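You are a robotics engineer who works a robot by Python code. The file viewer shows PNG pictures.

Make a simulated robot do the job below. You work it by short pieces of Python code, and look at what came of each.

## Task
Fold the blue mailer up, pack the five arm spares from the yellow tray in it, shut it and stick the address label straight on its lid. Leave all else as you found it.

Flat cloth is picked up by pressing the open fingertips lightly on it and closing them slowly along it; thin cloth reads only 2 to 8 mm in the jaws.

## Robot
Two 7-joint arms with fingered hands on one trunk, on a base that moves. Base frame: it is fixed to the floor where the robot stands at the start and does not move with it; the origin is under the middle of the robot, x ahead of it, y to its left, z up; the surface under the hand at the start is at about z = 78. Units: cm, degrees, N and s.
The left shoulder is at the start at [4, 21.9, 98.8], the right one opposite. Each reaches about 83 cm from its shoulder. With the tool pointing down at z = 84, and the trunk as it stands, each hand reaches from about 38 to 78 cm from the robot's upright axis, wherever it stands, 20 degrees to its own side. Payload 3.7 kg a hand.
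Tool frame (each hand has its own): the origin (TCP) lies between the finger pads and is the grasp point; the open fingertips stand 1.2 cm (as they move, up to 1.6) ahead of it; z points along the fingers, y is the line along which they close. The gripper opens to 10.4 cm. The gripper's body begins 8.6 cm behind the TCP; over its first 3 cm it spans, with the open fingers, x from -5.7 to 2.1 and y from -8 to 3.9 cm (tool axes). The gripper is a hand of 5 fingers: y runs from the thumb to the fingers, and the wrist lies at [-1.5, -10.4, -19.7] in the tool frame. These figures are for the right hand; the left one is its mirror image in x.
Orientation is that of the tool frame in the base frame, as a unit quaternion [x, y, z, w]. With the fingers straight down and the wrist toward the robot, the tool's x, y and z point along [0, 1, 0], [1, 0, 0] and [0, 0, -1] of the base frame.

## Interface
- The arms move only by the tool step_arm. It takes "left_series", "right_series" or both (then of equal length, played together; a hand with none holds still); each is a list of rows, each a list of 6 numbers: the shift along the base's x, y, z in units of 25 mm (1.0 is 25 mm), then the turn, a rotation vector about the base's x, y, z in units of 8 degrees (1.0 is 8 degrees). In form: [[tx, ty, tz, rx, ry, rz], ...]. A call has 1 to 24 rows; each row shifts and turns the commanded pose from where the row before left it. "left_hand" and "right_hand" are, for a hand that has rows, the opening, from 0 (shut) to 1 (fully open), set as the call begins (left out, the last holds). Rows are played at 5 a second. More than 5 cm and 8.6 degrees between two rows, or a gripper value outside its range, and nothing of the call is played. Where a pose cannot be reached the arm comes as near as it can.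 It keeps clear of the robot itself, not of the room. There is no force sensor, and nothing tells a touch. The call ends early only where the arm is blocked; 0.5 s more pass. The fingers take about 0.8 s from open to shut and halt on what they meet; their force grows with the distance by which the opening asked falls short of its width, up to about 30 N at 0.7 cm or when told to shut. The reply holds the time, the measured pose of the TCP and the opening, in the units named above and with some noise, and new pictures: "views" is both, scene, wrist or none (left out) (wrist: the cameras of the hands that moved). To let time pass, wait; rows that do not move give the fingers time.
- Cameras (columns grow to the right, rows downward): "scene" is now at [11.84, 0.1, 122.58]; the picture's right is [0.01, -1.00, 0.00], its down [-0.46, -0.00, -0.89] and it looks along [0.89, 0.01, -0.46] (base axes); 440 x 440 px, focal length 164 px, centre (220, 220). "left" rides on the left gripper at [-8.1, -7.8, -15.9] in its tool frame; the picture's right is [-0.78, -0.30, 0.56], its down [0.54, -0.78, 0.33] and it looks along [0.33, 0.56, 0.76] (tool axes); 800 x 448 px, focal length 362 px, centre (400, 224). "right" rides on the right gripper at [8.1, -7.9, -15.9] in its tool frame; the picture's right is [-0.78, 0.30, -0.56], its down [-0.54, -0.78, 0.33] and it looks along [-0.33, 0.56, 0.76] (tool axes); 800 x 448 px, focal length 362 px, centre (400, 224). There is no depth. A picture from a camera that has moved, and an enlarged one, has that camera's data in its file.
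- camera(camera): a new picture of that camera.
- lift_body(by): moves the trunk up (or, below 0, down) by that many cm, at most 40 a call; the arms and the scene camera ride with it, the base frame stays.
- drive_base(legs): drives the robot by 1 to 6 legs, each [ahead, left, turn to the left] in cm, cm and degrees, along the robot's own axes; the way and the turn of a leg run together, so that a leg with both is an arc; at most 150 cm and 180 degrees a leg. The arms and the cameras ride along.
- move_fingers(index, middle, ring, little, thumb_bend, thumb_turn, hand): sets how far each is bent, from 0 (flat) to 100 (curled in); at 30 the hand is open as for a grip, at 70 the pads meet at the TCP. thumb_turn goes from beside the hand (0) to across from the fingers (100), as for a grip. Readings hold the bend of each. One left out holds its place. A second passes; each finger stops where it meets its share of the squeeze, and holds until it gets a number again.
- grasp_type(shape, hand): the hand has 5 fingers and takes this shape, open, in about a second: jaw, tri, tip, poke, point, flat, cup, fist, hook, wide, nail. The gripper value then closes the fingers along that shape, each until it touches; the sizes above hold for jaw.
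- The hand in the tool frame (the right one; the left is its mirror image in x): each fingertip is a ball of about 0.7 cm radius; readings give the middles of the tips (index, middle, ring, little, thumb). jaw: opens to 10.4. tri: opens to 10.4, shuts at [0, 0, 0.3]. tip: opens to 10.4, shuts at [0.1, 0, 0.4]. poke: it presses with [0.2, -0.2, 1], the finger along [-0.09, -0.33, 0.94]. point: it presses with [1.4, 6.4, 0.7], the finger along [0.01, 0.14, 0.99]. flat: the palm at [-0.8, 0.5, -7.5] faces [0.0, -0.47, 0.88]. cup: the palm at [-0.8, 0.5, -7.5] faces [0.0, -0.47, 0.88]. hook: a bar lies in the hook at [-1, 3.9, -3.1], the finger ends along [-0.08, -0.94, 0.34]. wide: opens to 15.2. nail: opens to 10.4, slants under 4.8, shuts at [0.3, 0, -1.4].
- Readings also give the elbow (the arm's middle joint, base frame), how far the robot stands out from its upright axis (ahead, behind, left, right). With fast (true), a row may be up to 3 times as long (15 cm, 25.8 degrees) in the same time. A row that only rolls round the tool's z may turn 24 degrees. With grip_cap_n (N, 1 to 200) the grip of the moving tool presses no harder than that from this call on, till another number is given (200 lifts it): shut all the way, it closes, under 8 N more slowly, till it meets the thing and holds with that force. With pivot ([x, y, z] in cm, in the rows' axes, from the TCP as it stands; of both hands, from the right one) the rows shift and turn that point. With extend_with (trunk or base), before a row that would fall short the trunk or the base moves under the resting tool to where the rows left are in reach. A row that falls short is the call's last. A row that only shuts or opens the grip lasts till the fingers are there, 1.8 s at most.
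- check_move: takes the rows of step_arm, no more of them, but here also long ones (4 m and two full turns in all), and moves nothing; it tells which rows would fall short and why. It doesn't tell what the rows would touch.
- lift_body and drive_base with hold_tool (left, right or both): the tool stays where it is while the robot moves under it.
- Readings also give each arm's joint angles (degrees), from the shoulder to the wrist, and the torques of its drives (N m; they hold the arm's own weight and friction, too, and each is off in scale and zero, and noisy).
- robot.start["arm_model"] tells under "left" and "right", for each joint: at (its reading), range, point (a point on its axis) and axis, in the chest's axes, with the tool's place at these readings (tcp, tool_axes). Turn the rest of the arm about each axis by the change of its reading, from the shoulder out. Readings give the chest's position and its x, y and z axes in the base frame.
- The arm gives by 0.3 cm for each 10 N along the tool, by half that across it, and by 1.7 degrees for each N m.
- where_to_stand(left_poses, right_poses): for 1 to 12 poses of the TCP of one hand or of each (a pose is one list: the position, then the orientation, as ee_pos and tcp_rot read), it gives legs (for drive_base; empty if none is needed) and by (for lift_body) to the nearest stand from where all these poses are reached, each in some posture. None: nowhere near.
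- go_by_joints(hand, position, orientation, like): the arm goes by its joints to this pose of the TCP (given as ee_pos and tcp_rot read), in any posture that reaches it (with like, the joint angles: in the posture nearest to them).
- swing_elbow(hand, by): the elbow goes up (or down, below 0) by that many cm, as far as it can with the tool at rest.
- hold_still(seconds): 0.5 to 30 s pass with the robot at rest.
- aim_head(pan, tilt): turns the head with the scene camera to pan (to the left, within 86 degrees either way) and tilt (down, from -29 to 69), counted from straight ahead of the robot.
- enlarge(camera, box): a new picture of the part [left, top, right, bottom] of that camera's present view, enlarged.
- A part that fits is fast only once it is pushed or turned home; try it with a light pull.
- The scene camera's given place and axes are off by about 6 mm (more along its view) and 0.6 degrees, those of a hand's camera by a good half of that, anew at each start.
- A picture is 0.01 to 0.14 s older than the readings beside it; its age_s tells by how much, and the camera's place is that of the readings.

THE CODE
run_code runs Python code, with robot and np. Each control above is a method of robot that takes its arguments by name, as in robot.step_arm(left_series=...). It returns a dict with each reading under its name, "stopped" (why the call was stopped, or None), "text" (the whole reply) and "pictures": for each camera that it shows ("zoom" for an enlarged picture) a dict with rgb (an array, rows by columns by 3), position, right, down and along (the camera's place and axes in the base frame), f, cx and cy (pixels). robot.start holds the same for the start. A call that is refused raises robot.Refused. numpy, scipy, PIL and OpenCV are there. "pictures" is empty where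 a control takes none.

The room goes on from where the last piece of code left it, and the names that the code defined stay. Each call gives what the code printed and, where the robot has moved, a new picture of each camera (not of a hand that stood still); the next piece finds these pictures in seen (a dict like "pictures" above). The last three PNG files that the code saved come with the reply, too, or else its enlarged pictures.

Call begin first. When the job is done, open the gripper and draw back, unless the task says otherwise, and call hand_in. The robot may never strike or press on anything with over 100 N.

Request:
begin()

```text
The code runs in /workdir/runs/start0.
t: 0.0
left_ee_pos: [43.36, 19.02, 102.87]
left_tcp_rot: [0.707, 0.707, 0.0, -0.001]
left_grip_width: 10.35
left_shape: jaw
left_bend: [30.0, 30.0, 30.0, 30.0, 30.0, 97.0]
left_fingertips: [[-0.62, 5.84, 0.31], [1.08, 5.9, 0.34], [2.76, 5.98, 0.02], [4.28, 5.66, -1.96], [-0.08, -5.89, 0.18]]
left_joint angles: [98.9, 43.2, -50.0, 112.3, 77.5, -115.2, 59.1]
left_joint torques: [11.92, -1.48, 3.34, -1.78, -0.64, 0.32, -0.02]
left_elbow: [27.58, 42.34, 103.93]
right_ee_pos: [44.6, -14.88, 100.74]
right_tcp_rot: [0.708, 0.706, 0.0, -0.001]
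right_grip_width: 10.38
right_shape: jaw
right_bend: [30.0, 30.0, 30.0, 30.0, 30.0, 97.0]
right_fingertips: [[0.61, 5.79, 0.32], [-1.1, 5.83, 0.44], [-2.75, 5.87, 0.03], [-4.29, 5.73, -1.93], [0.02, -5.86, 0.22]]
right_joint angles: [101.2, 39.2, -58.8, 112.1, 76.1, -109.9, 65.0]
right_joint torques: [14.34, -2.34, 3.94, -1.3, -0.85, 0.38, 0.26]
right_elbow: [29.13, -40.9, 104.96]
trunk travel left (down, up): [-22.5, 24.6]
robot x, y, heading: [0.18, -0.05, -0.1]
stands out: [52.2, 42.8, 50.2, 48.1]
chest position: [0.09, 0.1, 98.8]
chest axes: [[1.0, 0.0, -0.0014], [0.0, 1.0, -0.0002], [0.0014, 0.0002, 1.0]]
head pan, tilt: [0.5, 27.2]
at 0 s; pictures: scene, right, left
```

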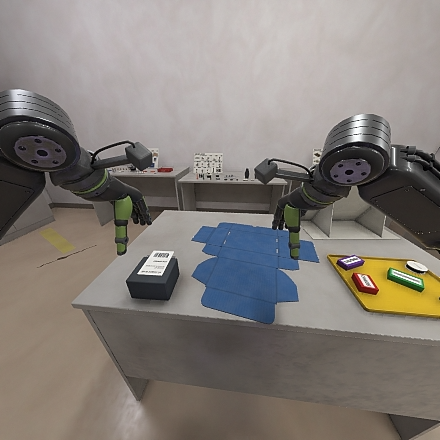

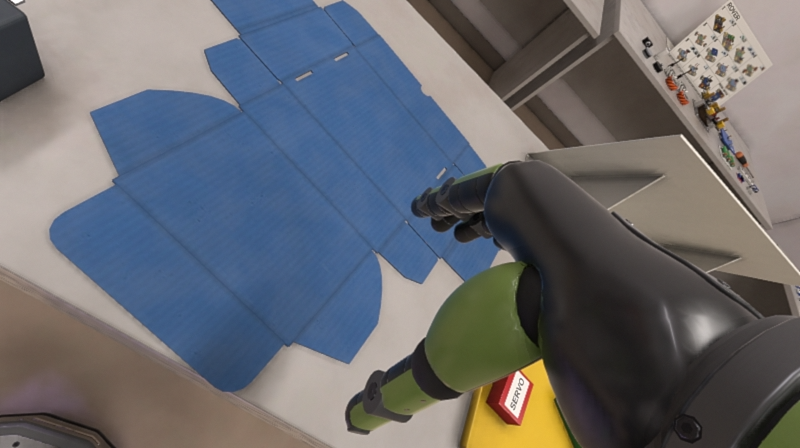

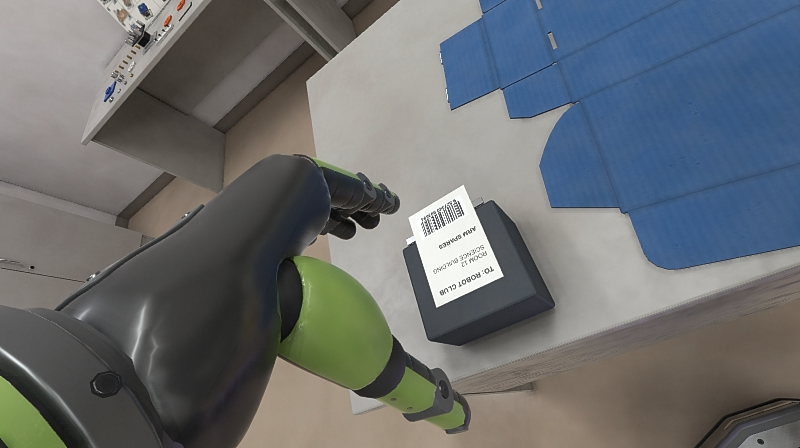

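```python
import json, pprint
print(robot.start.keys())
pprint.pprint(robot.start['arm_model'])
for k,p in robot.start['pictures'].items():
    print(k,{a:b for a,b in p.items() if a!='rgb'})
print([m for m in dir(robot) if not m.startswith('_')])
r=robot.enlarge(camera='scene',box=[170,200,330,340])
r=robot.enlarge(camera='scene',box=[310,220,440,350])
r=robot.enlarge(camera='scene',box=[110,230,200,320])
print(r['text'])
```

```text
dict_keys(['stopped', 'text', 't', 'left_ee_pos', 'left_tcp_rot', 'left_grip_width', 'left_shape', 'left_bend', 'left_fingertips', 'left_joint angles', 'left_joint torques', 'left_elbow', 'right_ee_pos', 'right_tcp_rot', 'right_grip_width', 'right_shape', 'right_bend', 'right_fingertips', 'right_joint angles', 'right_joint torques', 'right_elbow', 'trunk travel left (down, up)', 'robot x, y, heading', 'stands out', 'chest position', 'chest axes', 'head pan, tilt', 'pictures', 'arm_model'])
{'left': {'at': [98.87, 43.24, -49.97, 112.34, 77.52, -115.2, 59.13],
          'axis': [[0.0, -1.0, -0.0002],
                   [-0.1557, -0.0002, 0.9878],
                   [-0.7196, -0.685, -0.1135],
                   [0.5544, -0.4684, -0.6879],
                   [-0.1132, 0.7764, -0.6199],
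                   [-0.6852, -0.5128, -0.5171],
                   [-0.6027, 0.0007, 0.7979]],
          'point': [[3.86, 15.04, 0.07],
                    [3.86, 21.9, 0.07],
                    [10.71, 28.42, 1.15],
                    [27.52, 42.51, 5.1],
                    [30.23, 36.08, 11.67],
                    [32.49, 20.62, 24.01],
                    [35.8, 20.61, 19.62]],
          'range': [[-66.0, 170.0],
                    [-23.0, 147.0],
                    [-147.0, 147.0],
                    [2.0, 144.0],
                    [-164.0, 164.0],
                    [-115.0, 115.0],
                    [-172.0, 172.0]],
          'slides': [False, False, False, False, False, False, False],
          'tcp': [42.96, 19.1, 4.3],
          'tool_axes': [[0.0007, 1.0, -0.0004],
                        [1.0, -0.0007, 0.0012],
                        [0.0012, -0.0004, -1.0]]},
 'right': {'at': [101.19, 39.23, -58.82, 112.08, 76.08, -109.93, 64.99],
           'axis': [[0.0, -1.0, -0.0002],
                    [0.1954, 0.0002, -0.9807],
                    [0.7597, -0.6324, 0.1513],
                    [-0.4883, -0.4012, 0.775],
                    [0.1124, 0.8518, 0.5118],
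                    [0.7225, -0.4236, 0.5464],
                    [0.603, -0.0005, -0.7977]],
           'point': [[3.86, -15.08, 0.06],
                     [3.86, -21.93, 0.06],
                     [11.09, -27.95, 1.5],
                     [28.82, -40.67, 6.09],
                     [31.6, -33.36, 11.62],
                     [33.84, -16.4, 21.81],
                     [37.16, -16.4, 17.42]],
           'range': [[-66.0, 170.0],
                     [-23.0, 147.0],
                     [-147.0, 147.0],
                     [2.0, 144.0],
                     [-164.0, 164.0],
                     [-115.0, 115.0],
                     [-172.0, 172.0]],
           'slides': [False, False, False, False, False, False, False],
           'tcp': [44.32, -14.91, 2.1],
           'tool_axes': [[0.0011, 1.0, 0.0002],
                         [1.0, -0.0011, 0.0015],
                         [0.0015, 0.0002, -1.0]]}}
scene {'position': array([1.1840e+01, 1.0000e-01, 1.2258e+02]), 'right': array([ 8.6e-03, -1.0e+00,  2.0e-04]), 'down': array([-0.4585, -0.0041, -0.8887]), 'along': array([ 0.8887,  0.0075, -0.4585]), 'f': 164.4, 'cx': 220.0, 'cy': 220.0, 'age_s': 0.092}
right {'position': array([ 36.69,  -6.68, 116.57]), 'right': array([ 0.2961, -0.7755,  0.5574]), 'down': array([-0.7765, -0.5353, -0.3324]), 'along': array([ 0.5561, -0.3345, -0.7608]), 'f': 362.3, 'cx': 400.0, 'cy': 224.0, 'age_s': 0.088}
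left {'position': array([ 35.5 ,  11.17, 118.65]), 'right': array([-0.2982, -0.7767, -0.5547]), 'down': array([-0.777 ,  0.5351, -0.3316]), 'along': array([ 0.5544,  0.3321, -0.7631]), 'f': 362.3, 'cx': 400.0, 'cy': 224.0, 'age_s': 0.082}
['Refused', 'start']
4.89 times; it has an f, cx and cy of its own
at 0 s; pictures: 002_zoom.png, 003_zoom.png, 004_zoom.png
```

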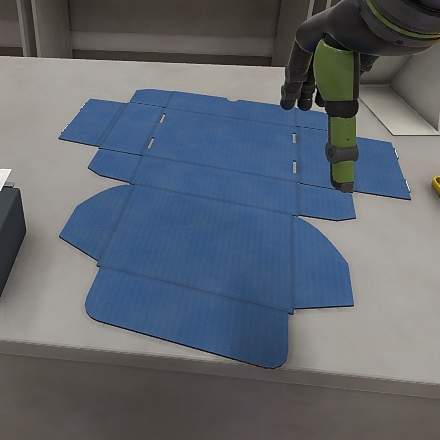

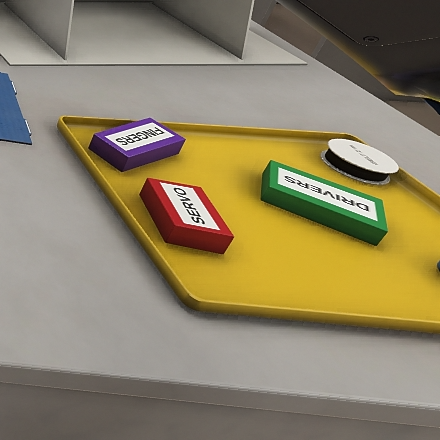

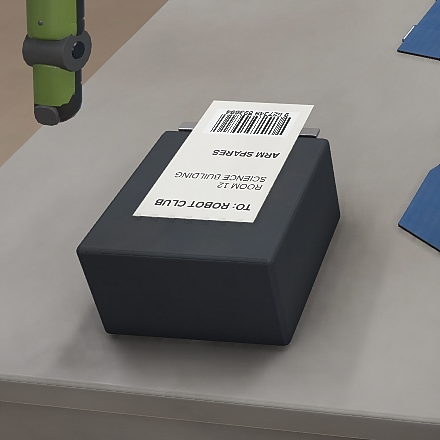

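```python
import numpy as np, cv2, time
from PIL import Image, ImageDraw
from scipy.spatial.transform import Rotation as Rot
np.set_printoptions(precision=2,suppress=True)
def ray(p,u,v):
    d=np.array(p['along'])+np.array(p['right'])*(u-p['cx'])/p['f']+np.array(p['down'])*(v-p['cy'])/p['f']
    return np.array(p['position']),d/np.linalg.norm(d)
def unp(p,u,v,z):
    o,d=ray(p,u,v); return o+d*(z-o[2])/d[2]
def proj(p,X):
    X=np.asarray(X,float)-np.array(p['position'])
    w=X@np.array(p['along'])
    return np.stack([p['cx']+p['f']*(X@np.array(p['right']))/w,p['cy']+p['f']*(X@np.array(p['down']))/w],-1)
def tri(obs):
    A=np.zeros((3,3));b=np.zeros(3)
    for p,u,v in obs:
        o,d=ray(p,u,v);M=np.eye(3)-np.outer(d,d);A+=M;b+=M@o
    X=np.linalg.solve(A,b)
    return X,[round(float(np.linalg.norm(np.cross(X-ray(p,u,v)[0],ray(p,u,v)[1]))),2) for p,u,v in obs]
def ortho(ps,z,x0,x1,y0,y1,s=15,grid=5,name=None):
    # top view: up = +x, left = +y
    if isinstance(ps,dict): ps=[ps]
    H=int((x1-x0)*s);W=int((y1-y0)*s)
    xs=x1-(np.arange(H)+.5)/s; ys=y1-(np.arange(W)+.5)/s
    X=np.stack(list(np.meshgrid(xs,ys,indexing='ij'))+[np.full((H,W),z)],-1)
    out=np.zeros((H,W,3),np.uint8)
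    for p in ps:
        uv=proj(p,X).astype(np.float32)-0.5
        im=cv2.remap(np.ascontiguousarray(p['rgb']),uv[...,0],uv[...,1],cv2.INTER_CUBIC)
        h,w=p['rgb'].shape[:2]
        m=(uv[...,0]>=1)&(uv[...,0]<w-2)&(uv[...,1]>=1)&(uv[...,1]<h-2)&((X-np.array(p['position']))@np.array(p['along'])>0)
        out[m]=im[m]
    I=Image.fromarray(out);d=ImageDraw.Draw(I)
    if grid:
        for x in np.arange(np.ceil(x0/grid)*grid,x1,grid):
            d.text((2,(x1-x)*s-5),'%g'%x,fill=(255,0,0))
            for y in np.arange(np.ceil(y0/grid)*grid,y1,grid):
                a,b=(y1-y)*s,(x1-x)*s
                d.line([a-3,b,a+3,b],fill=(255,0,0));d.line([a,b-3,a,b+3],fill=(255,0,0))
        for y in np.arange(np.ceil(y0/grid)*grid,y1,grid):
            d.text(((y1-y)*s-5,2),'%g'%y,fill=(255,0,0))
    if name: I.save(name)
    return I
def zoom(box,cam='scene'):
    return robot.enlarge(camera=cam,box=[int(b) for b in box])['pictures']['zoom']
def mosaic(box,nx,ny,cam='scene',name=None):
    # stitched enlarged picture as one camera
    l,t,r,b=box; w=(r-l)/nx; h=(b-t)/ny
    return [zoom([l+i*w-1,t+j*h-1,l+(i+1)*w+1,t+(j+1)*h+1],cam) for j in range(ny) for i in range(nx)]
S0=robot.start['pictures']
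r=robot.aim_head(pan=-40,tilt=40)
print(r['text'])
PR=r['pictures']['scene']
z1=zoom([170,150,330,310])
z2=zoom([160,60,320,220])
```

```text
t: 1.5
left_ee_pos: [43.37, 19.04, 102.86]
left_tcp_rot: [0.707, 0.707, -0.002, -0.001]
left_grip_width: 10.35
left_shape: jaw
left_bend: [30.0, 30.0, 30.0, 30.0, 30.0, 97.0]
left_fingertips: [[-0.62, 5.84, 0.31], [1.08, 5.9, 0.34], [2.76, 5.98, 0.02], [4.28, 5.66, -1.96], [-0.08, -5.89, 0.18]]
left_joint angles: [98.9, 43.3, -50.0, 112.3, 77.5, -115.2, 59.1]
left_joint torques: [12.07, -1.51, 3.39, -1.87, -0.68, 0.31, -0.01]
left_elbow: [27.58, 42.34, 103.93]
right_ee_pos: [44.6, -14.87, 100.74]
right_tcp_rot: [0.708, 0.706, 0.0, -0.001]
right_grip_width: 10.38
right_shape: jaw
right_bend: [30.0, 30.0, 30.0, 30.0, 30.0, 97.0]
right_fingertips: [[0.61, 5.79, 0.32], [-1.1, 5.83, 0.44], [-2.75, 5.87, 0.03], [-4.29, 5.73, -1.93], [0.02, -5.86, 0.22]]
right_joint angles: [101.2, 39.2, -58.8, 112.0, 76.1, -110.0, 65.0]
right_joint torques: [13.93, -2.15, 3.91, -2.04, -0.8, 0.3, 0.28]
right_elbow: [29.13, -40.9, 104.96]
trunk travel left (down, up): [-22.5, 24.6]
robot x, y, heading: [0.18, -0.05, -0.1]
stands out: [52.2, 42.8, 50.2, 48.0]
chest position: [0.09, 0.09, 98.8]
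chest axes: [[1.0, 0.0, -0.0014], [0.0, 1.0, -0.0001], [0.0014, 0.0001, 1.0]]
head pan, tilt: [-40.1, 39.9]
at 1 s; pictures: scene, 006_zoom.png, 007_zoom.png
```

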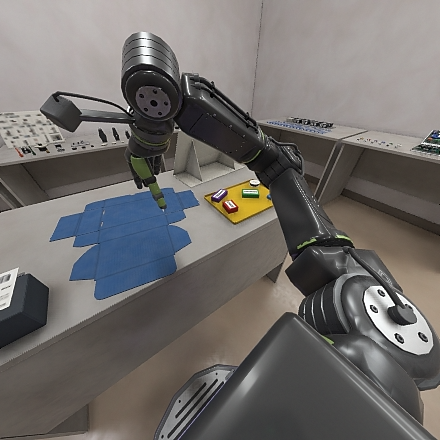

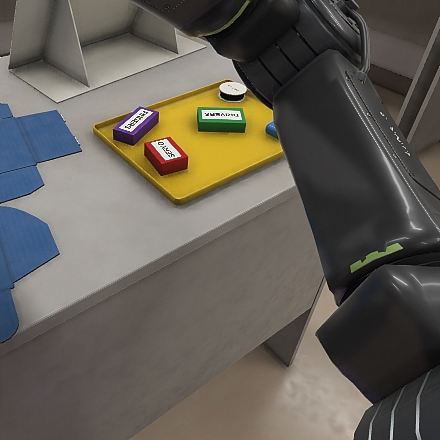

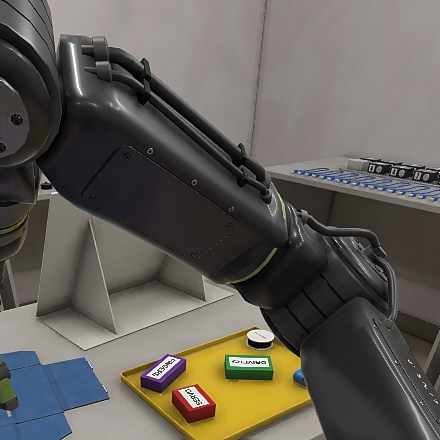

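```python
r=robot.aim_head(pan=0,tilt=45)
M=mosaic([140,130,340,290],3,2)
ortho(M,78,30,100,-35,35,s=13,name='a.png')
ortho(S0['right'],78,30,100,-35,35,s=13,name='b.png')
ortho(S0['left'],78,30,100,-35,35,s=13,name='c.png')
```

```text
at 3 s; pictures: scene, a.png, b.png, c.png
```

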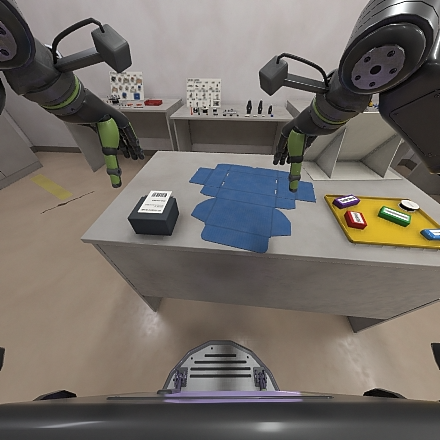

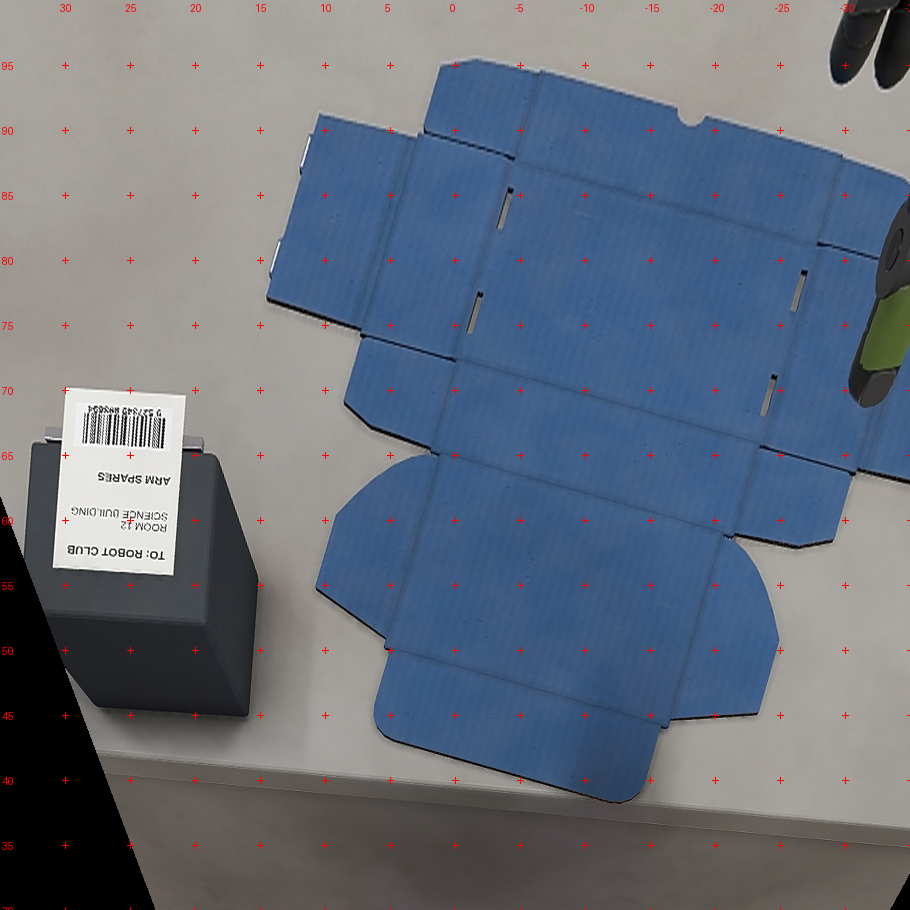

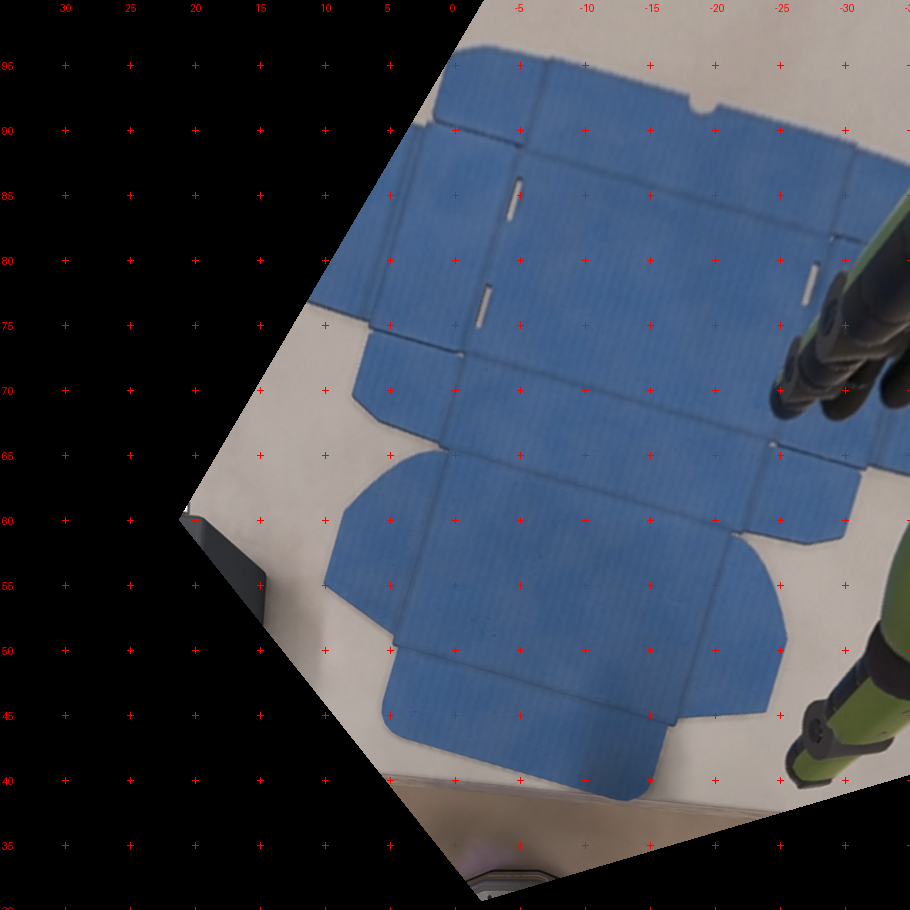

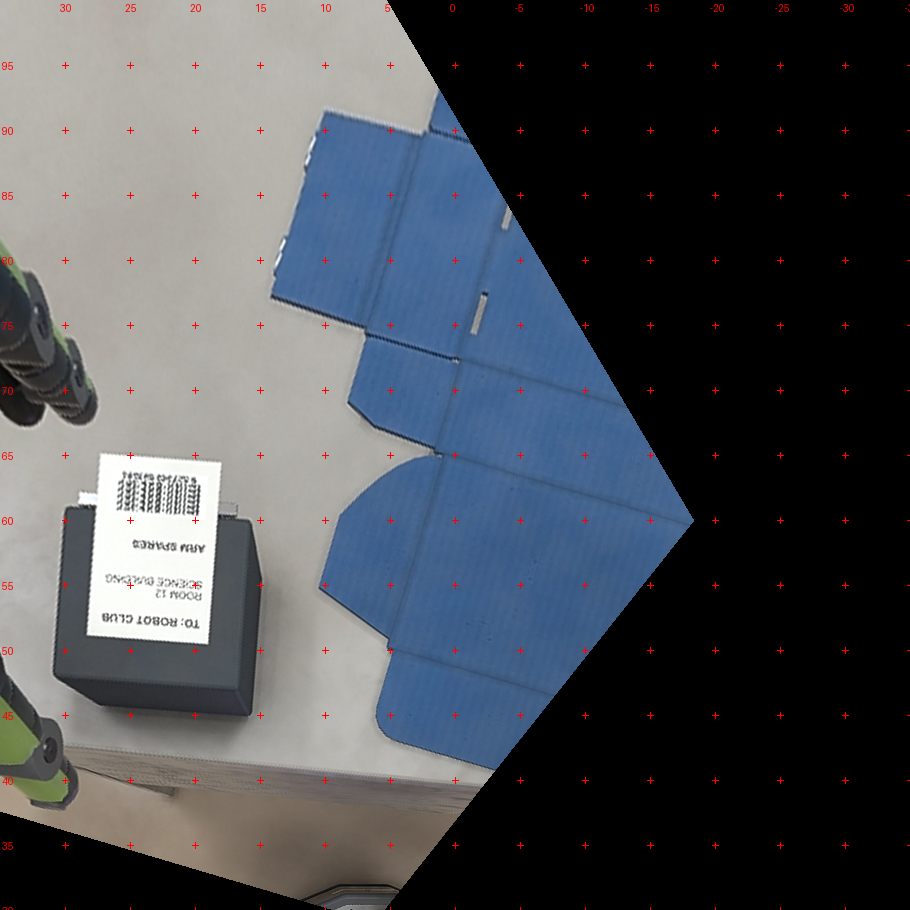

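```python
zs=[zoom([180,150,254,224]),zoom([250,160,324,234]),zoom([185,190,259,264]),zoom([118,175,192,249])]
im=np.vstack([np.hstack([zs[0]['rgb'],zs[1]['rgb']]),np.hstack([zs[2]['rgb'],zs[3]['rgb']])])
Image.fromarray(im).save('a.png')
z=zoom([420,0,620,130],'left');Image.fromarray(z['rgb']).save('b.png')
z=zoom([380,170,580,350],'left');Image.fromarray(z['rgb']).save('c.png')
```

```text
at 3 s; pictures: a.png, b.png, c.png
```

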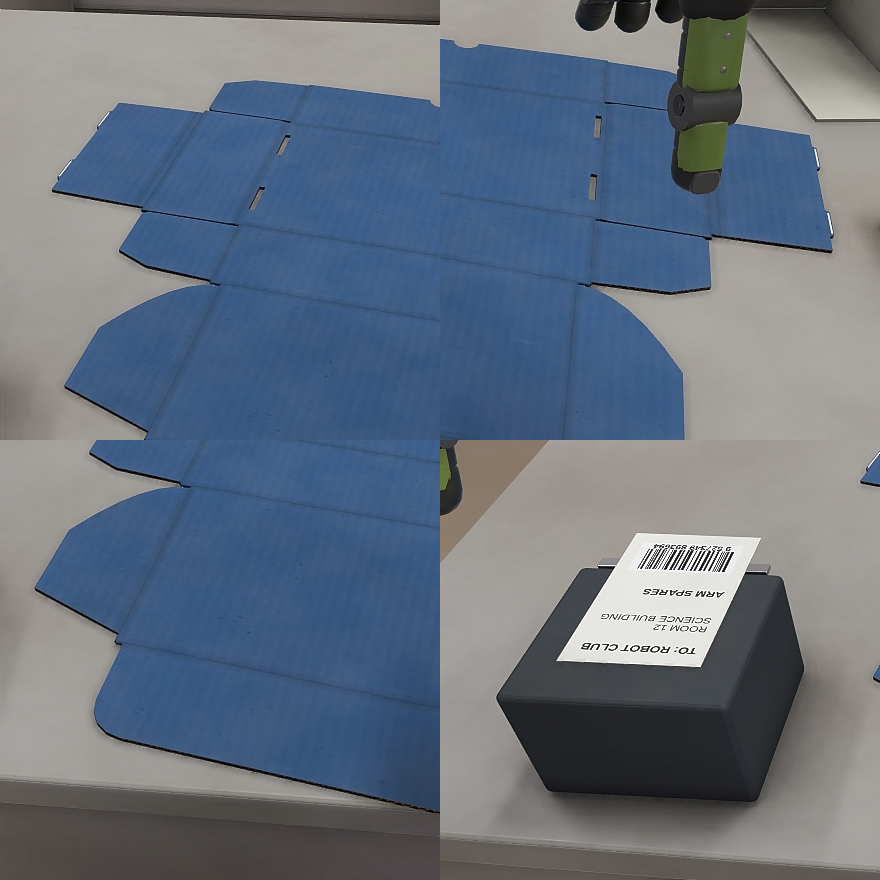

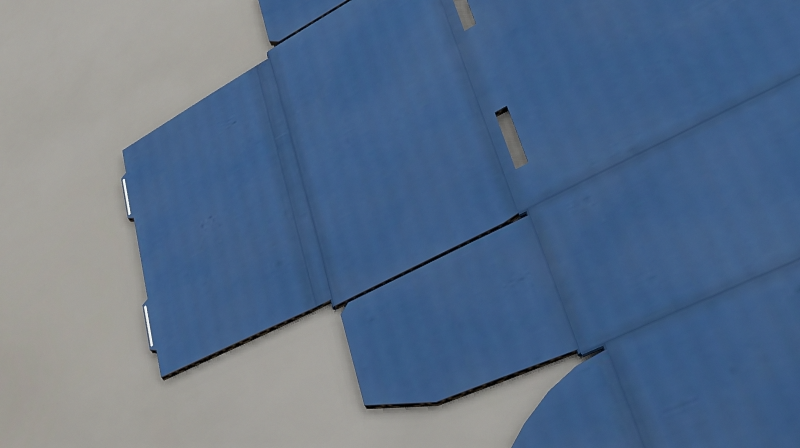

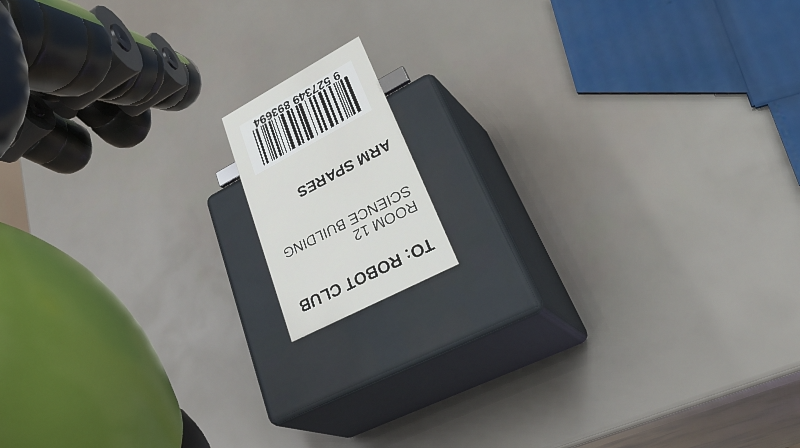

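```python
AM=robot.start['arm_model']
ST={k:v for k,v in robot.start.items() if k!='pictures'}
def upd(r):
    for k,v in r.items():
        if k not in('pictures',): ST[k]=v
    if r.get('stopped'): print('STOPPED:',r['stopped'])
    return r
def pose(h): return np.array(ST[h+'_ee_pos'],float),Rot.from_quat(ST[h+'_tcp_rot']).as_matrix()
def tips(h):
    p,R=pose(h); return p+np.array(ST[h+'_fingertips'])@R.T
def rz(a): return Rot.from_euler('z',a,degrees=True).as_matrix()
def ry(a): return Rot.from_euler('y',a,degrees=True).as_matrix()
def rx(a): return Rot.from_euler('x',a,degrees=True).as_matrix()
RD=np.array([[0,1,0],[1,0,0],[0,0,-1.]]).T
def fk(h,q,full=False):
    m=AM[h];R=np.eye(3);t=np.zeros(3);pts=[];axs=[]
    for a,ax,pt,qq in zip(m['at'],m['axis'],m['point'],q):
        ax=np.array(ax)/np.linalg.norm(ax);pt=np.array(pt)
        pts.append(R@pt+t);axs.append(R@ax)
        Ri=Rot.from_rotvec(ax*np.radians(qq-a)).as_matrix()
        t=t+R@(pt-Ri@pt);R=R@Ri
    p=R@np.array(m['tcp'])+t;Rt=R@np.array(m['tool_axes']).T
    return (p,Rt,np.array(pts),np.array(axs)) if full else (p,Rt)
def chest(): return np.array(ST['chest position'],float),np.array(ST['chest axes'],float).T
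def ik(h,p,R,q0=None,ch=None,it=80):
    c,Rc=ch or chest(); p=Rc.T@(np.array(p)-c);R=Rc.T@R
    q=np.array(ST[h+'_joint angles'] if q0 is None else q0,float);rg=np.array(AM[h]['range'])
    for i in range(it):
        pp,RR,pts,axs=fk(h,q,True)
        e=np.r_[p-pp,20*Rot.from_matrix(R@RR.T).as_rotvec()]
        if np.linalg.norm(e)<0.02:break
        J=np.vstack([np.cross(axs,pp-pts).T,20*axs.T])
        act=np.ones(7,bool)
        for k in range(3):
            Ja=J*act
            dq=np.degrees(Ja.T@np.linalg.solve(Ja@Ja.T+1.0*np.eye(6),e))
            bad=((q<=rg[:,0]+1.01)&(dq<0))|((q>=rg[:,1]-1.01)&(dq>0))
            if not bad.any():break
            act&=~bad
        dq*=min(1,15/max(1e-6,np.abs(dq).max()))
        q=np.clip(q+dq,rg[:,0]+1,rg[:,1]-1)
    return q,float(np.linalg.norm(e))
def show(*hs):
    for h in hs or('left','right'):
        p,R=pose(h)
        print(h,'p',p,'z',R[:,2],'y',R[:,1],'w',ST[h+'_grip_width'],'q',np.round(ST[h+'_joint angles']).astype(int),'elb',ST[h+'_elbow'])
r=upd(robot.lift_body(by=15));print(r['text'])
r=upd(robot.aim_head(pan=-10,tilt=50))
M=mosaic([110,110,370,280],4,3)
ortho(M,78.3,30,115,-45,40,s=12,name='a.png')
```

```text
t: 5.4
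left_ee_pos: [43.27, 19.27, 117.77]
left_tcp_rot: [0.707, 0.707, -0.001, -0.001]
left_grip_width: 10.35
left_shape: jaw
left_bend: [30.0, 30.0, 30.0, 30.0, 30.0, 97.0]
left_fingertips: [[-0.62, 5.84, 0.31], [1.08, 5.9, 0.34], [2.76, 5.98, 0.02], [4.28, 5.66, -1.96], [-0.08, -5.89, 0.18]]
left_joint angles: [99.0, 43.3, -49.9, 112.4, 77.7, -115.3, 59.2]
left_joint torques: [12.57, -1.59, 3.6, -2.01, -0.57, 0.27, -0.08]
left_elbow: [27.83, 42.76, 118.64]
right_ee_pos: [44.67, -14.84, 115.62]
right_tcp_rot: [0.708, 0.706, -0.001, -0.001]
right_grip_width: 10.38
right_shape: jaw
right_bend: [30.0, 30.0, 30.0, 30.0, 30.0, 97.0]
right_fingertips: [[0.61, 5.79, 0.32], [-1.1, 5.83, 0.44], [-2.75, 5.87, 0.03], [-4.29, 5.73, -1.93], [0.02, -5.86, 0.22]]
right_joint angles: [101.5, 39.2, -59.0, 112.0, 76.3, -110.0, 65.1]
right_joint torques: [14.54, -2.44, 3.95, -2.02, -0.77, 0.23, 0.29]
right_elbow: [28.91, -40.7, 119.97]
trunk travel left (down, up): [-37.5, 9.6]
robot x, y, heading: [0.18, -0.05, -0.1]
stands out: [52.3, 36.0, 50.3, 48.1]
chest position: [0.17, 0.01, 113.6]
chest axes: [[1.0, 0.0, -0.0021], [0.0, 1.0, -0.0002], [0.0021, 0.0002, 1.0]]
head pan, tilt: [0.0, 45.1]
at 7 s; pictures: scene, right, left, a.png
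```

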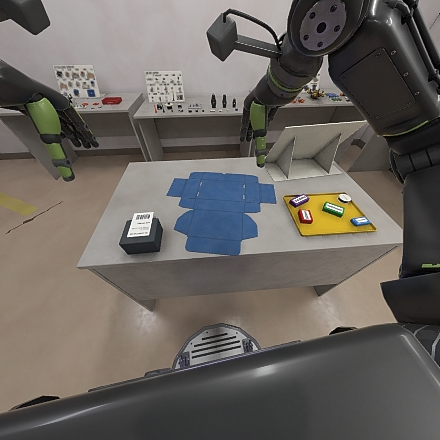

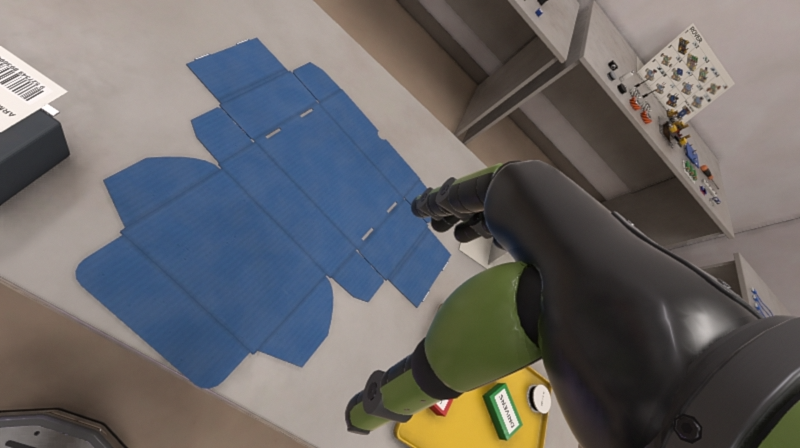

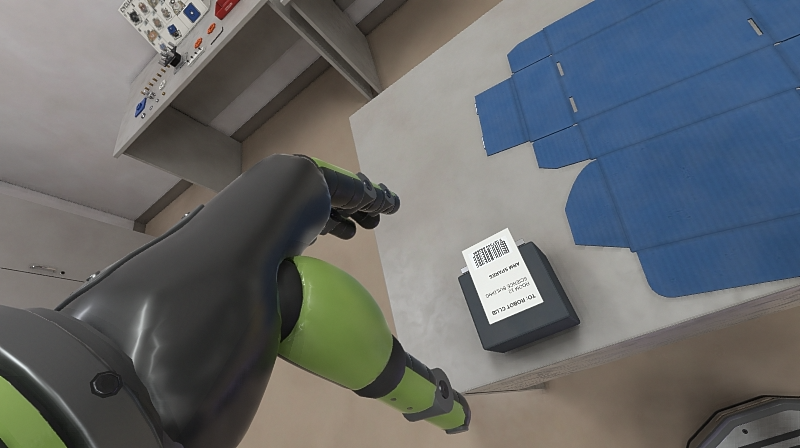

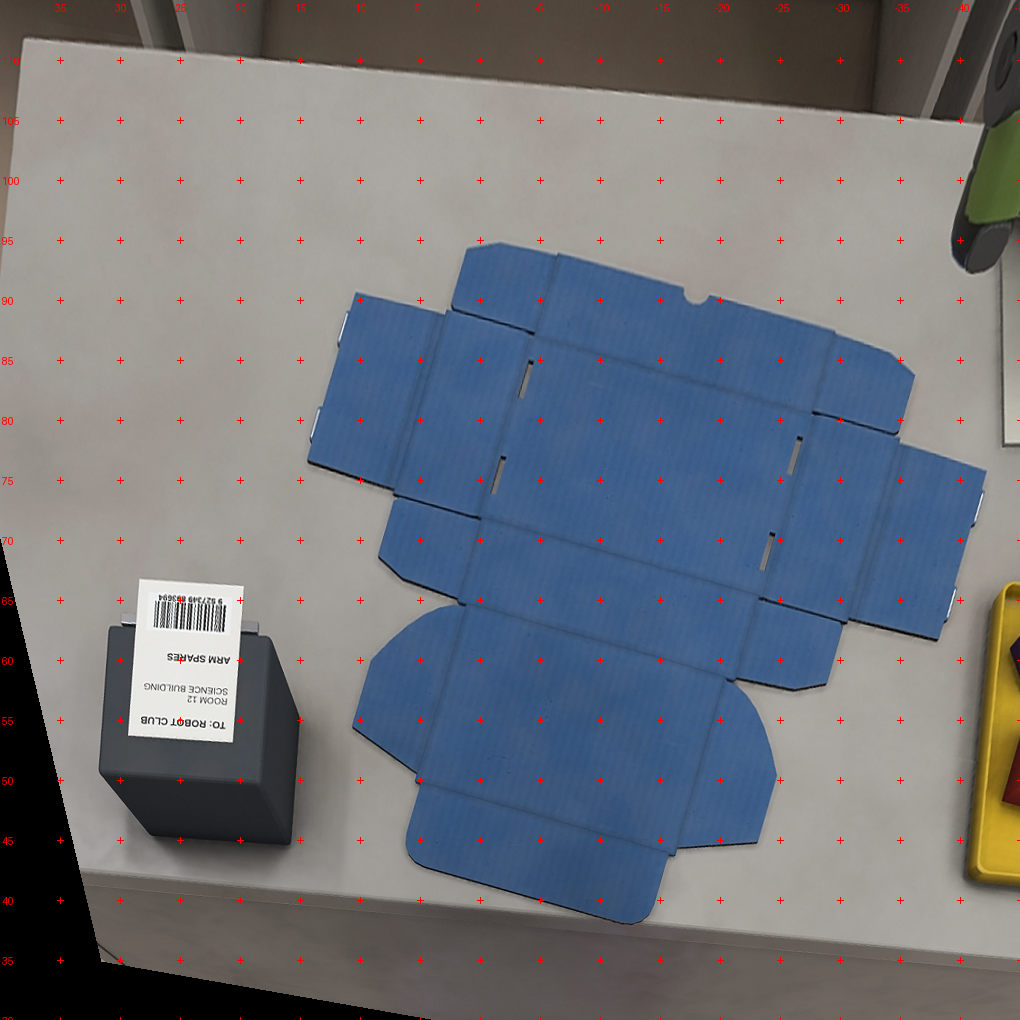

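```python
CMD={h:pose(h) for h in('left','right')}
def sync(*hs):
    for h in hs or('left','right'): CMD[h]=pose(h)
def _rows(h,wps,ns):
    p,R=CMD[h];rows=[];ps=[]
    for (p1,R1),n in zip(wps,ns):
        p1=p if p1 is None else np.array(p1,float);R1=R if R1 is None else R1
        rv=Rot.from_matrix(R1@R.T).as_rotvec()
        for i in range(n):
            rows.append(list((p1-p)/n/2.5)+list(np.degrees(rv)/n/8))
            ps.append((p+(p1-p)*(i+1)/n,Rot.from_rotvec(rv*(i+1)/n).as_matrix()@R))
        p,R=p1,R1
    return rows,ps
def _ns(h,wps,step,astep):
    p,R=CMD[h];ns=[]
    for p1,R1 in wps:
        p1=p if p1 is None else np.array(p1,float);R1=R if R1 is None else R1
        a=np.degrees(Rot.from_matrix(R1@R.T).magnitude())
        ns.append(max(1,int(np.ceil(np.linalg.norm(p1-p)/step-1e-6)),int(np.ceil(a/astep-1e-6))));p,R=p1,R1
    return ns
def go(L=None,R=None,lh=None,rh=None,step=2.5,astep=6,check=False,quiet=False,**kw):
    W={}
    for h,w in(('left',L),('right',R)):
        if w is not None: W[h]=w if isinstance(w,list) else [w]
    m=max(len(w) for w in W.values())
    for h in W: W[h]=W[h]+[(None,None)]*(m-len(W[h]))
    ns=np.max([_ns(h,W[h],step,astep) for h in W],0)
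    RR={h:_rows(h,W[h],ns) for h in W};N=int(sum(ns))
    if check:
        k=int(np.ceil(N/24))
        a={}
        for h in W:
            ps=RR[h][1];idx=list(range(k-1,N,k))
            if idx[-1]!=N-1: idx.append(N-1)
            a[h+'_series']=_rows(h,[ps[i] for i in idx],[1]*len(idx))[0]
        print(robot.check_move(**a)['text']);return
    for i in range(0,N,24):
        a={h+'_series':[[float(x) for x in r] for r in RR[h][0][i:i+24]] for h in W}
        if lh is not None and i==0:a['left_hand']=float(lh)
        if rh is not None and i==0:a['right_hand']=float(rh)
        r=upd(robot.step_arm(**a,**kw))
        for h in W: CMD[h]=RR[h][1][min(i+24,N)-1]
        if r.get('stopped'):
            print(r['text'][:400]);sync(*W);return False
    if not quiet:
        for h in W:
            p,Rm=pose(h);print(h,'at',p,'err',p-CMD[h][0],'aerr',np.degrees(Rot.from_matrix(Rm@CMD[h][1].T).as_rotvec()).round(1),'w',ST[h+'_grip_width'])
    return True
def shape(h,s):
    r=upd(robot.grasp_type(shape=s,hand=h));print(h,s,ST[h+'_bend'],ST[h+'_fingertips']);return r
def fing(h,**k):
    r=upd(robot.move_fingers(hand=h,**k));print(h,ST[h+'_bend'],ST[h+'_fingertips']);return r
def grip(h,v,n=1,**kw):
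    r=upd(robot.step_arm(**{h+'_series':[[0]*6]*n,h+'_hand':float(v)},**kw));print(h,'w',ST[h+'_grip_width'],ST[h+'_bend'],ST[h+'_fingertips']);return r
def cam(c): return robot.camera(camera=c)['pictures'][c]
def zat(X,half=37,c='scene',p=None):
    p=p or cam(c);u,v=proj(p,X);h,w=p['rgb'].shape[:2];hx=half*w/h
    u=np.clip(u,hx,w-hx);v=np.clip(v,half,h-half)
    return zoom([round(u-hx),round(v-half),round(u+hx),round(v+half)],c)
def sv(ims,name='a.png',nx=None):
    ims=[i['rgb'] if isinstance(i,dict) else np.array(i) for i in (ims if isinstance(ims,list) else [ims])]
    nx=nx or len(ims);H=max(i.shape[0] for i in ims);Wd=max(i.shape[1] for i in ims);ny=-(-len(ims)//nx)
    o=np.zeros((H*ny,Wd*nx,3),np.uint8)
    for k,i in enumerate(ims):o[k//nx*H:k//nx*H+i.shape[0],k%nx*Wd:k%nx*Wd+i.shape[1]]=i
    Image.fromarray(o).save(name)
go(L=([48,8,98],rz(-60)@RD),check=True)
go(L=([48,8,98],rz(-60)@RD))
upd(robot.aim_head(pan=10,tilt=50))
shape('left','nail')
ims=[]
for v in(0.46,0.2,0):
    grip('left',v);ims.append(zat(pose('left')[0]+[0,0,4],37))
sv(ims)
show()
```

```text
every row is in reach
left fingertips at the last pose, as now bent (base frame): [[50.4, 2.6, 97.9], [51.9, 3.3, 97.8], [53.4, 4.1, 98.2], [54.6, 5.1, 100.1], [45.0, 13.0, 97.9]]
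left at [48.01  7.64 98.04] err [ 0.01 -0.36  0.04] aerr [ 0.2  0.3 -0.1] w 10.36
left nail [31.0, 90.0, 92.0, 92.0, 33.0, 97.0] [[-0.05, 5.87, 0.2], [0.94, -0.32, -4.16], [2.53, -0.82, -5.09], [3.54, -0.92, -5.55], [-0.08, -5.89, 0.18]]
left w 4.83 [60.0, 93.0, 95.0, 96.0, 38.0, 100.0] [[-0.08, 3.03, -1.37], [0.93, -0.43, -4.7], [2.55, -0.73, -5.59], [3.61, -0.78, -6.16], [-0.19, -3.27, -1.48]]
left w 1.91 [73.0, 94.0, 95.0, 97.0, 50.0, 100.0] [[-0.3, 1.43, -1.5], [0.92, -0.38, -4.84], [2.55, -0.73, -5.59], [3.61, -0.78, -6.16], [-0.31, -1.48, -1.65]]
left w 0.0 [76.0, 93.0, 95.0, 96.0, 52.0, 100.0] [[-0.42, 0.41, -1.24], [0.75, -0.43, -4.69], [2.55, -0.73, -5.59], [3.73, -0.82, -6.25], [-0.29, -0.56, -1.45]]
left p [48.    7.66 98.06] z [-0.  0. -1.] y [ 0.5  -0.87 -0.  ] w 0.0 q [ 74  39 -61 105  82 -74   1] elb [29.25, 40.38, 107.89]
right p [ 44.58 -14.82 115.66] z [-0.  0. -1.] y [ 1. -0. -0.] w 10.38 q [ 101   39  -59  112   76 -110   65] elb [28.77, -40.7, 119.82]
at 17 s; pictures: scene, left, a.png
```

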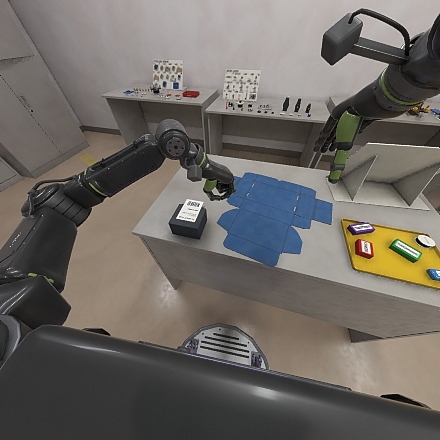

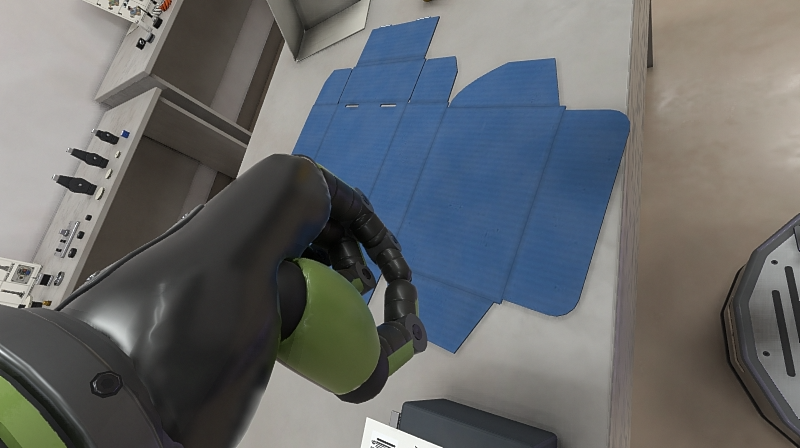

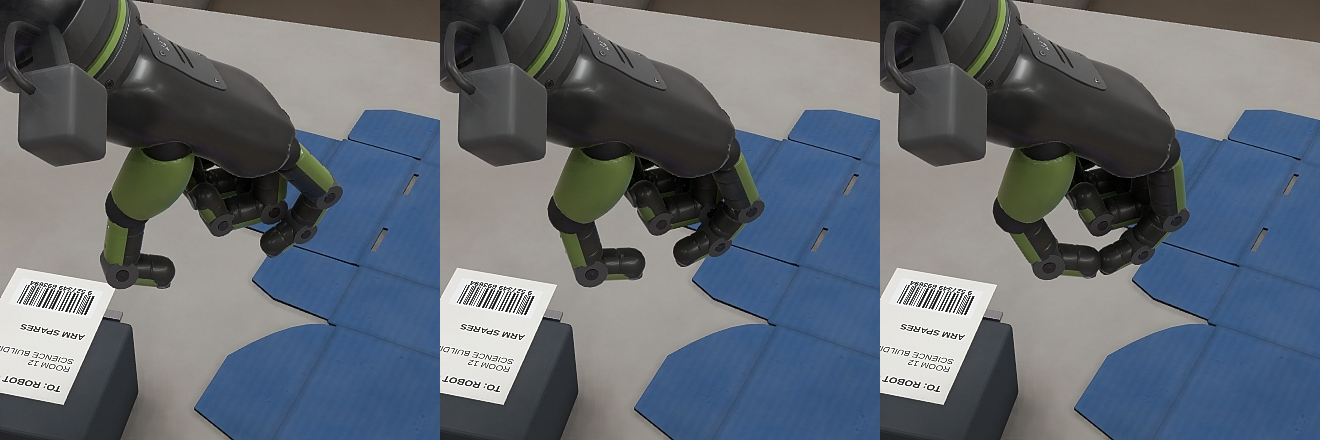

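```python
ims=[]
go(L=([45,5,102],rz(-90)@RD))
X=pose('left')[0]+[0,0,4]
for s,v in(('jaw',1),('jaw',0),('tip',0),('point',None),('poke',None),('flat',None),('hook',None),('wide',None),('tri',0)):
    shape('left',s)
    if v is not None: grip('left',v)
    ims.append(zat(X,42))
sv(ims,nx=3)
```

```text
left at [ 44.99   4.88 102.04] err [-0.01 -0.12  0.04] aerr [ 0.  -0.1 -0. ] w 0.0
left jaw [34.0, 36.0, 37.0, 44.0, 34.0, 98.0] [[-0.37, 5.4, 0.47], [1.05, 5.05, 0.43], [2.79, 4.99, 0.26], [4.13, 4.39, -1.44], [0.05, -5.52, 0.32]]
left w 9.91 [30.0, 30.0, 30.0, 33.0, 33.0, 97.0] [[-0.59, 5.84, 0.28], [1.1, 5.89, 0.39], [2.79, 5.87, 0.01], [4.25, 5.52, -1.79], [-0.02, -6.0, 0.18]]
left jaw [30.0, 30.0, 30.0, 33.0, 33.0, 97.0] [[-0.59, 5.84, 0.28], [1.1, 5.89, 0.39], [2.79, 5.87, 0.01], [4.27, 5.4, -1.75], [-0.02, -6.0, 0.18]]
left w 0.0 [70.0, 71.0, 71.0, 71.0, 70.0, 100.0] [[-0.59, 0.35, 0.36], [1.13, 0.42, 0.43], [2.66, 0.45, -0.02], [4.3, 0.62, -1.24], [-0.04, -0.86, 0.41]]
left tip [33.0, 92.0, 93.0, 94.0, 32.0, 98.0] [[-0.11, 5.51, 0.4], [0.73, -0.47, -4.49], [2.37, -0.92, -5.14], [3.55, -0.88, -5.84], [0.0, -5.21, 0.37]]
left w 0.02 [69.0, 93.0, 95.0, 96.0, 70.0, 100.0] [[-0.21, 0.4, 0.33], [0.83, -0.37, -4.7], [2.57, -0.57, -5.49], [3.65, -0.8, -6.17], [-0.04, -0.71, 0.33]]
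left point [27.0, 97.0, 97.0, 96.0, 100.0, 58.0] [[-1.45, 6.58, -0.18], [0.93, -0.84, -5.16], [2.49, -1.0, -5.85], [3.74, -1.12, -6.03], [-1.84, 3.37, -2.73]]
left poke [65.0, 90.0, 93.0, 93.0, 100.0, 93.0] [[-0.04, 0.69, 0.46], [0.88, -0.39, -4.11], [2.52, -0.72, -5.13], [3.67, -0.92, -5.63], [-1.16, 0.1, -3.85]]
left flat [3.0, 3.0, 4.0, 15.0, 34.0, 19.0] [[-0.9, 9.21, -1.89], [1.08, 10.38, -1.6], [3.32, 9.26, -1.92], [5.57, 6.67, -2.82], [-4.33, 5.5, -4.68]]
left hook [58.0, 50.0, 54.0, 61.0, 76.0, 16.0] [[-0.85, 3.45, -1.64], [1.07, 3.95, -0.92], [2.76, 3.42, -1.53], [4.74, 2.48, -3.01], [-4.82, 4.95, -4.25]]
left wide [17.0, 20.0, 17.0, 5.0, 0.0, 81.0] [[-0.69, 7.93, -1.28], [1.09, 7.68, -1.08], [2.66, 7.86, -1.41], [4.58, 7.41, -3.4], [-0.65, -7.86, -0.94]]
left tri [30.0, 28.0, 93.0, 92.0, 27.0, 98.0] [[-1.02, 5.96, 0.17], [0.85, 6.2, 0.24], [2.46, -0.7, -5.24], [3.67, -0.83, -5.52], [-0.02, -6.02, 0.07]]
left w 0.01 [69.0, 71.0, 95.0, 96.0, 70.0, 100.0] [[-0.94, 0.4, 0.51], [0.9, 0.36, 0.35], [2.45, -0.77, -5.49], [3.62, -0.74, -6.23], [0.0, -0.7, 0.38]]
at 43 s; pictures: scene, left, a.png
```

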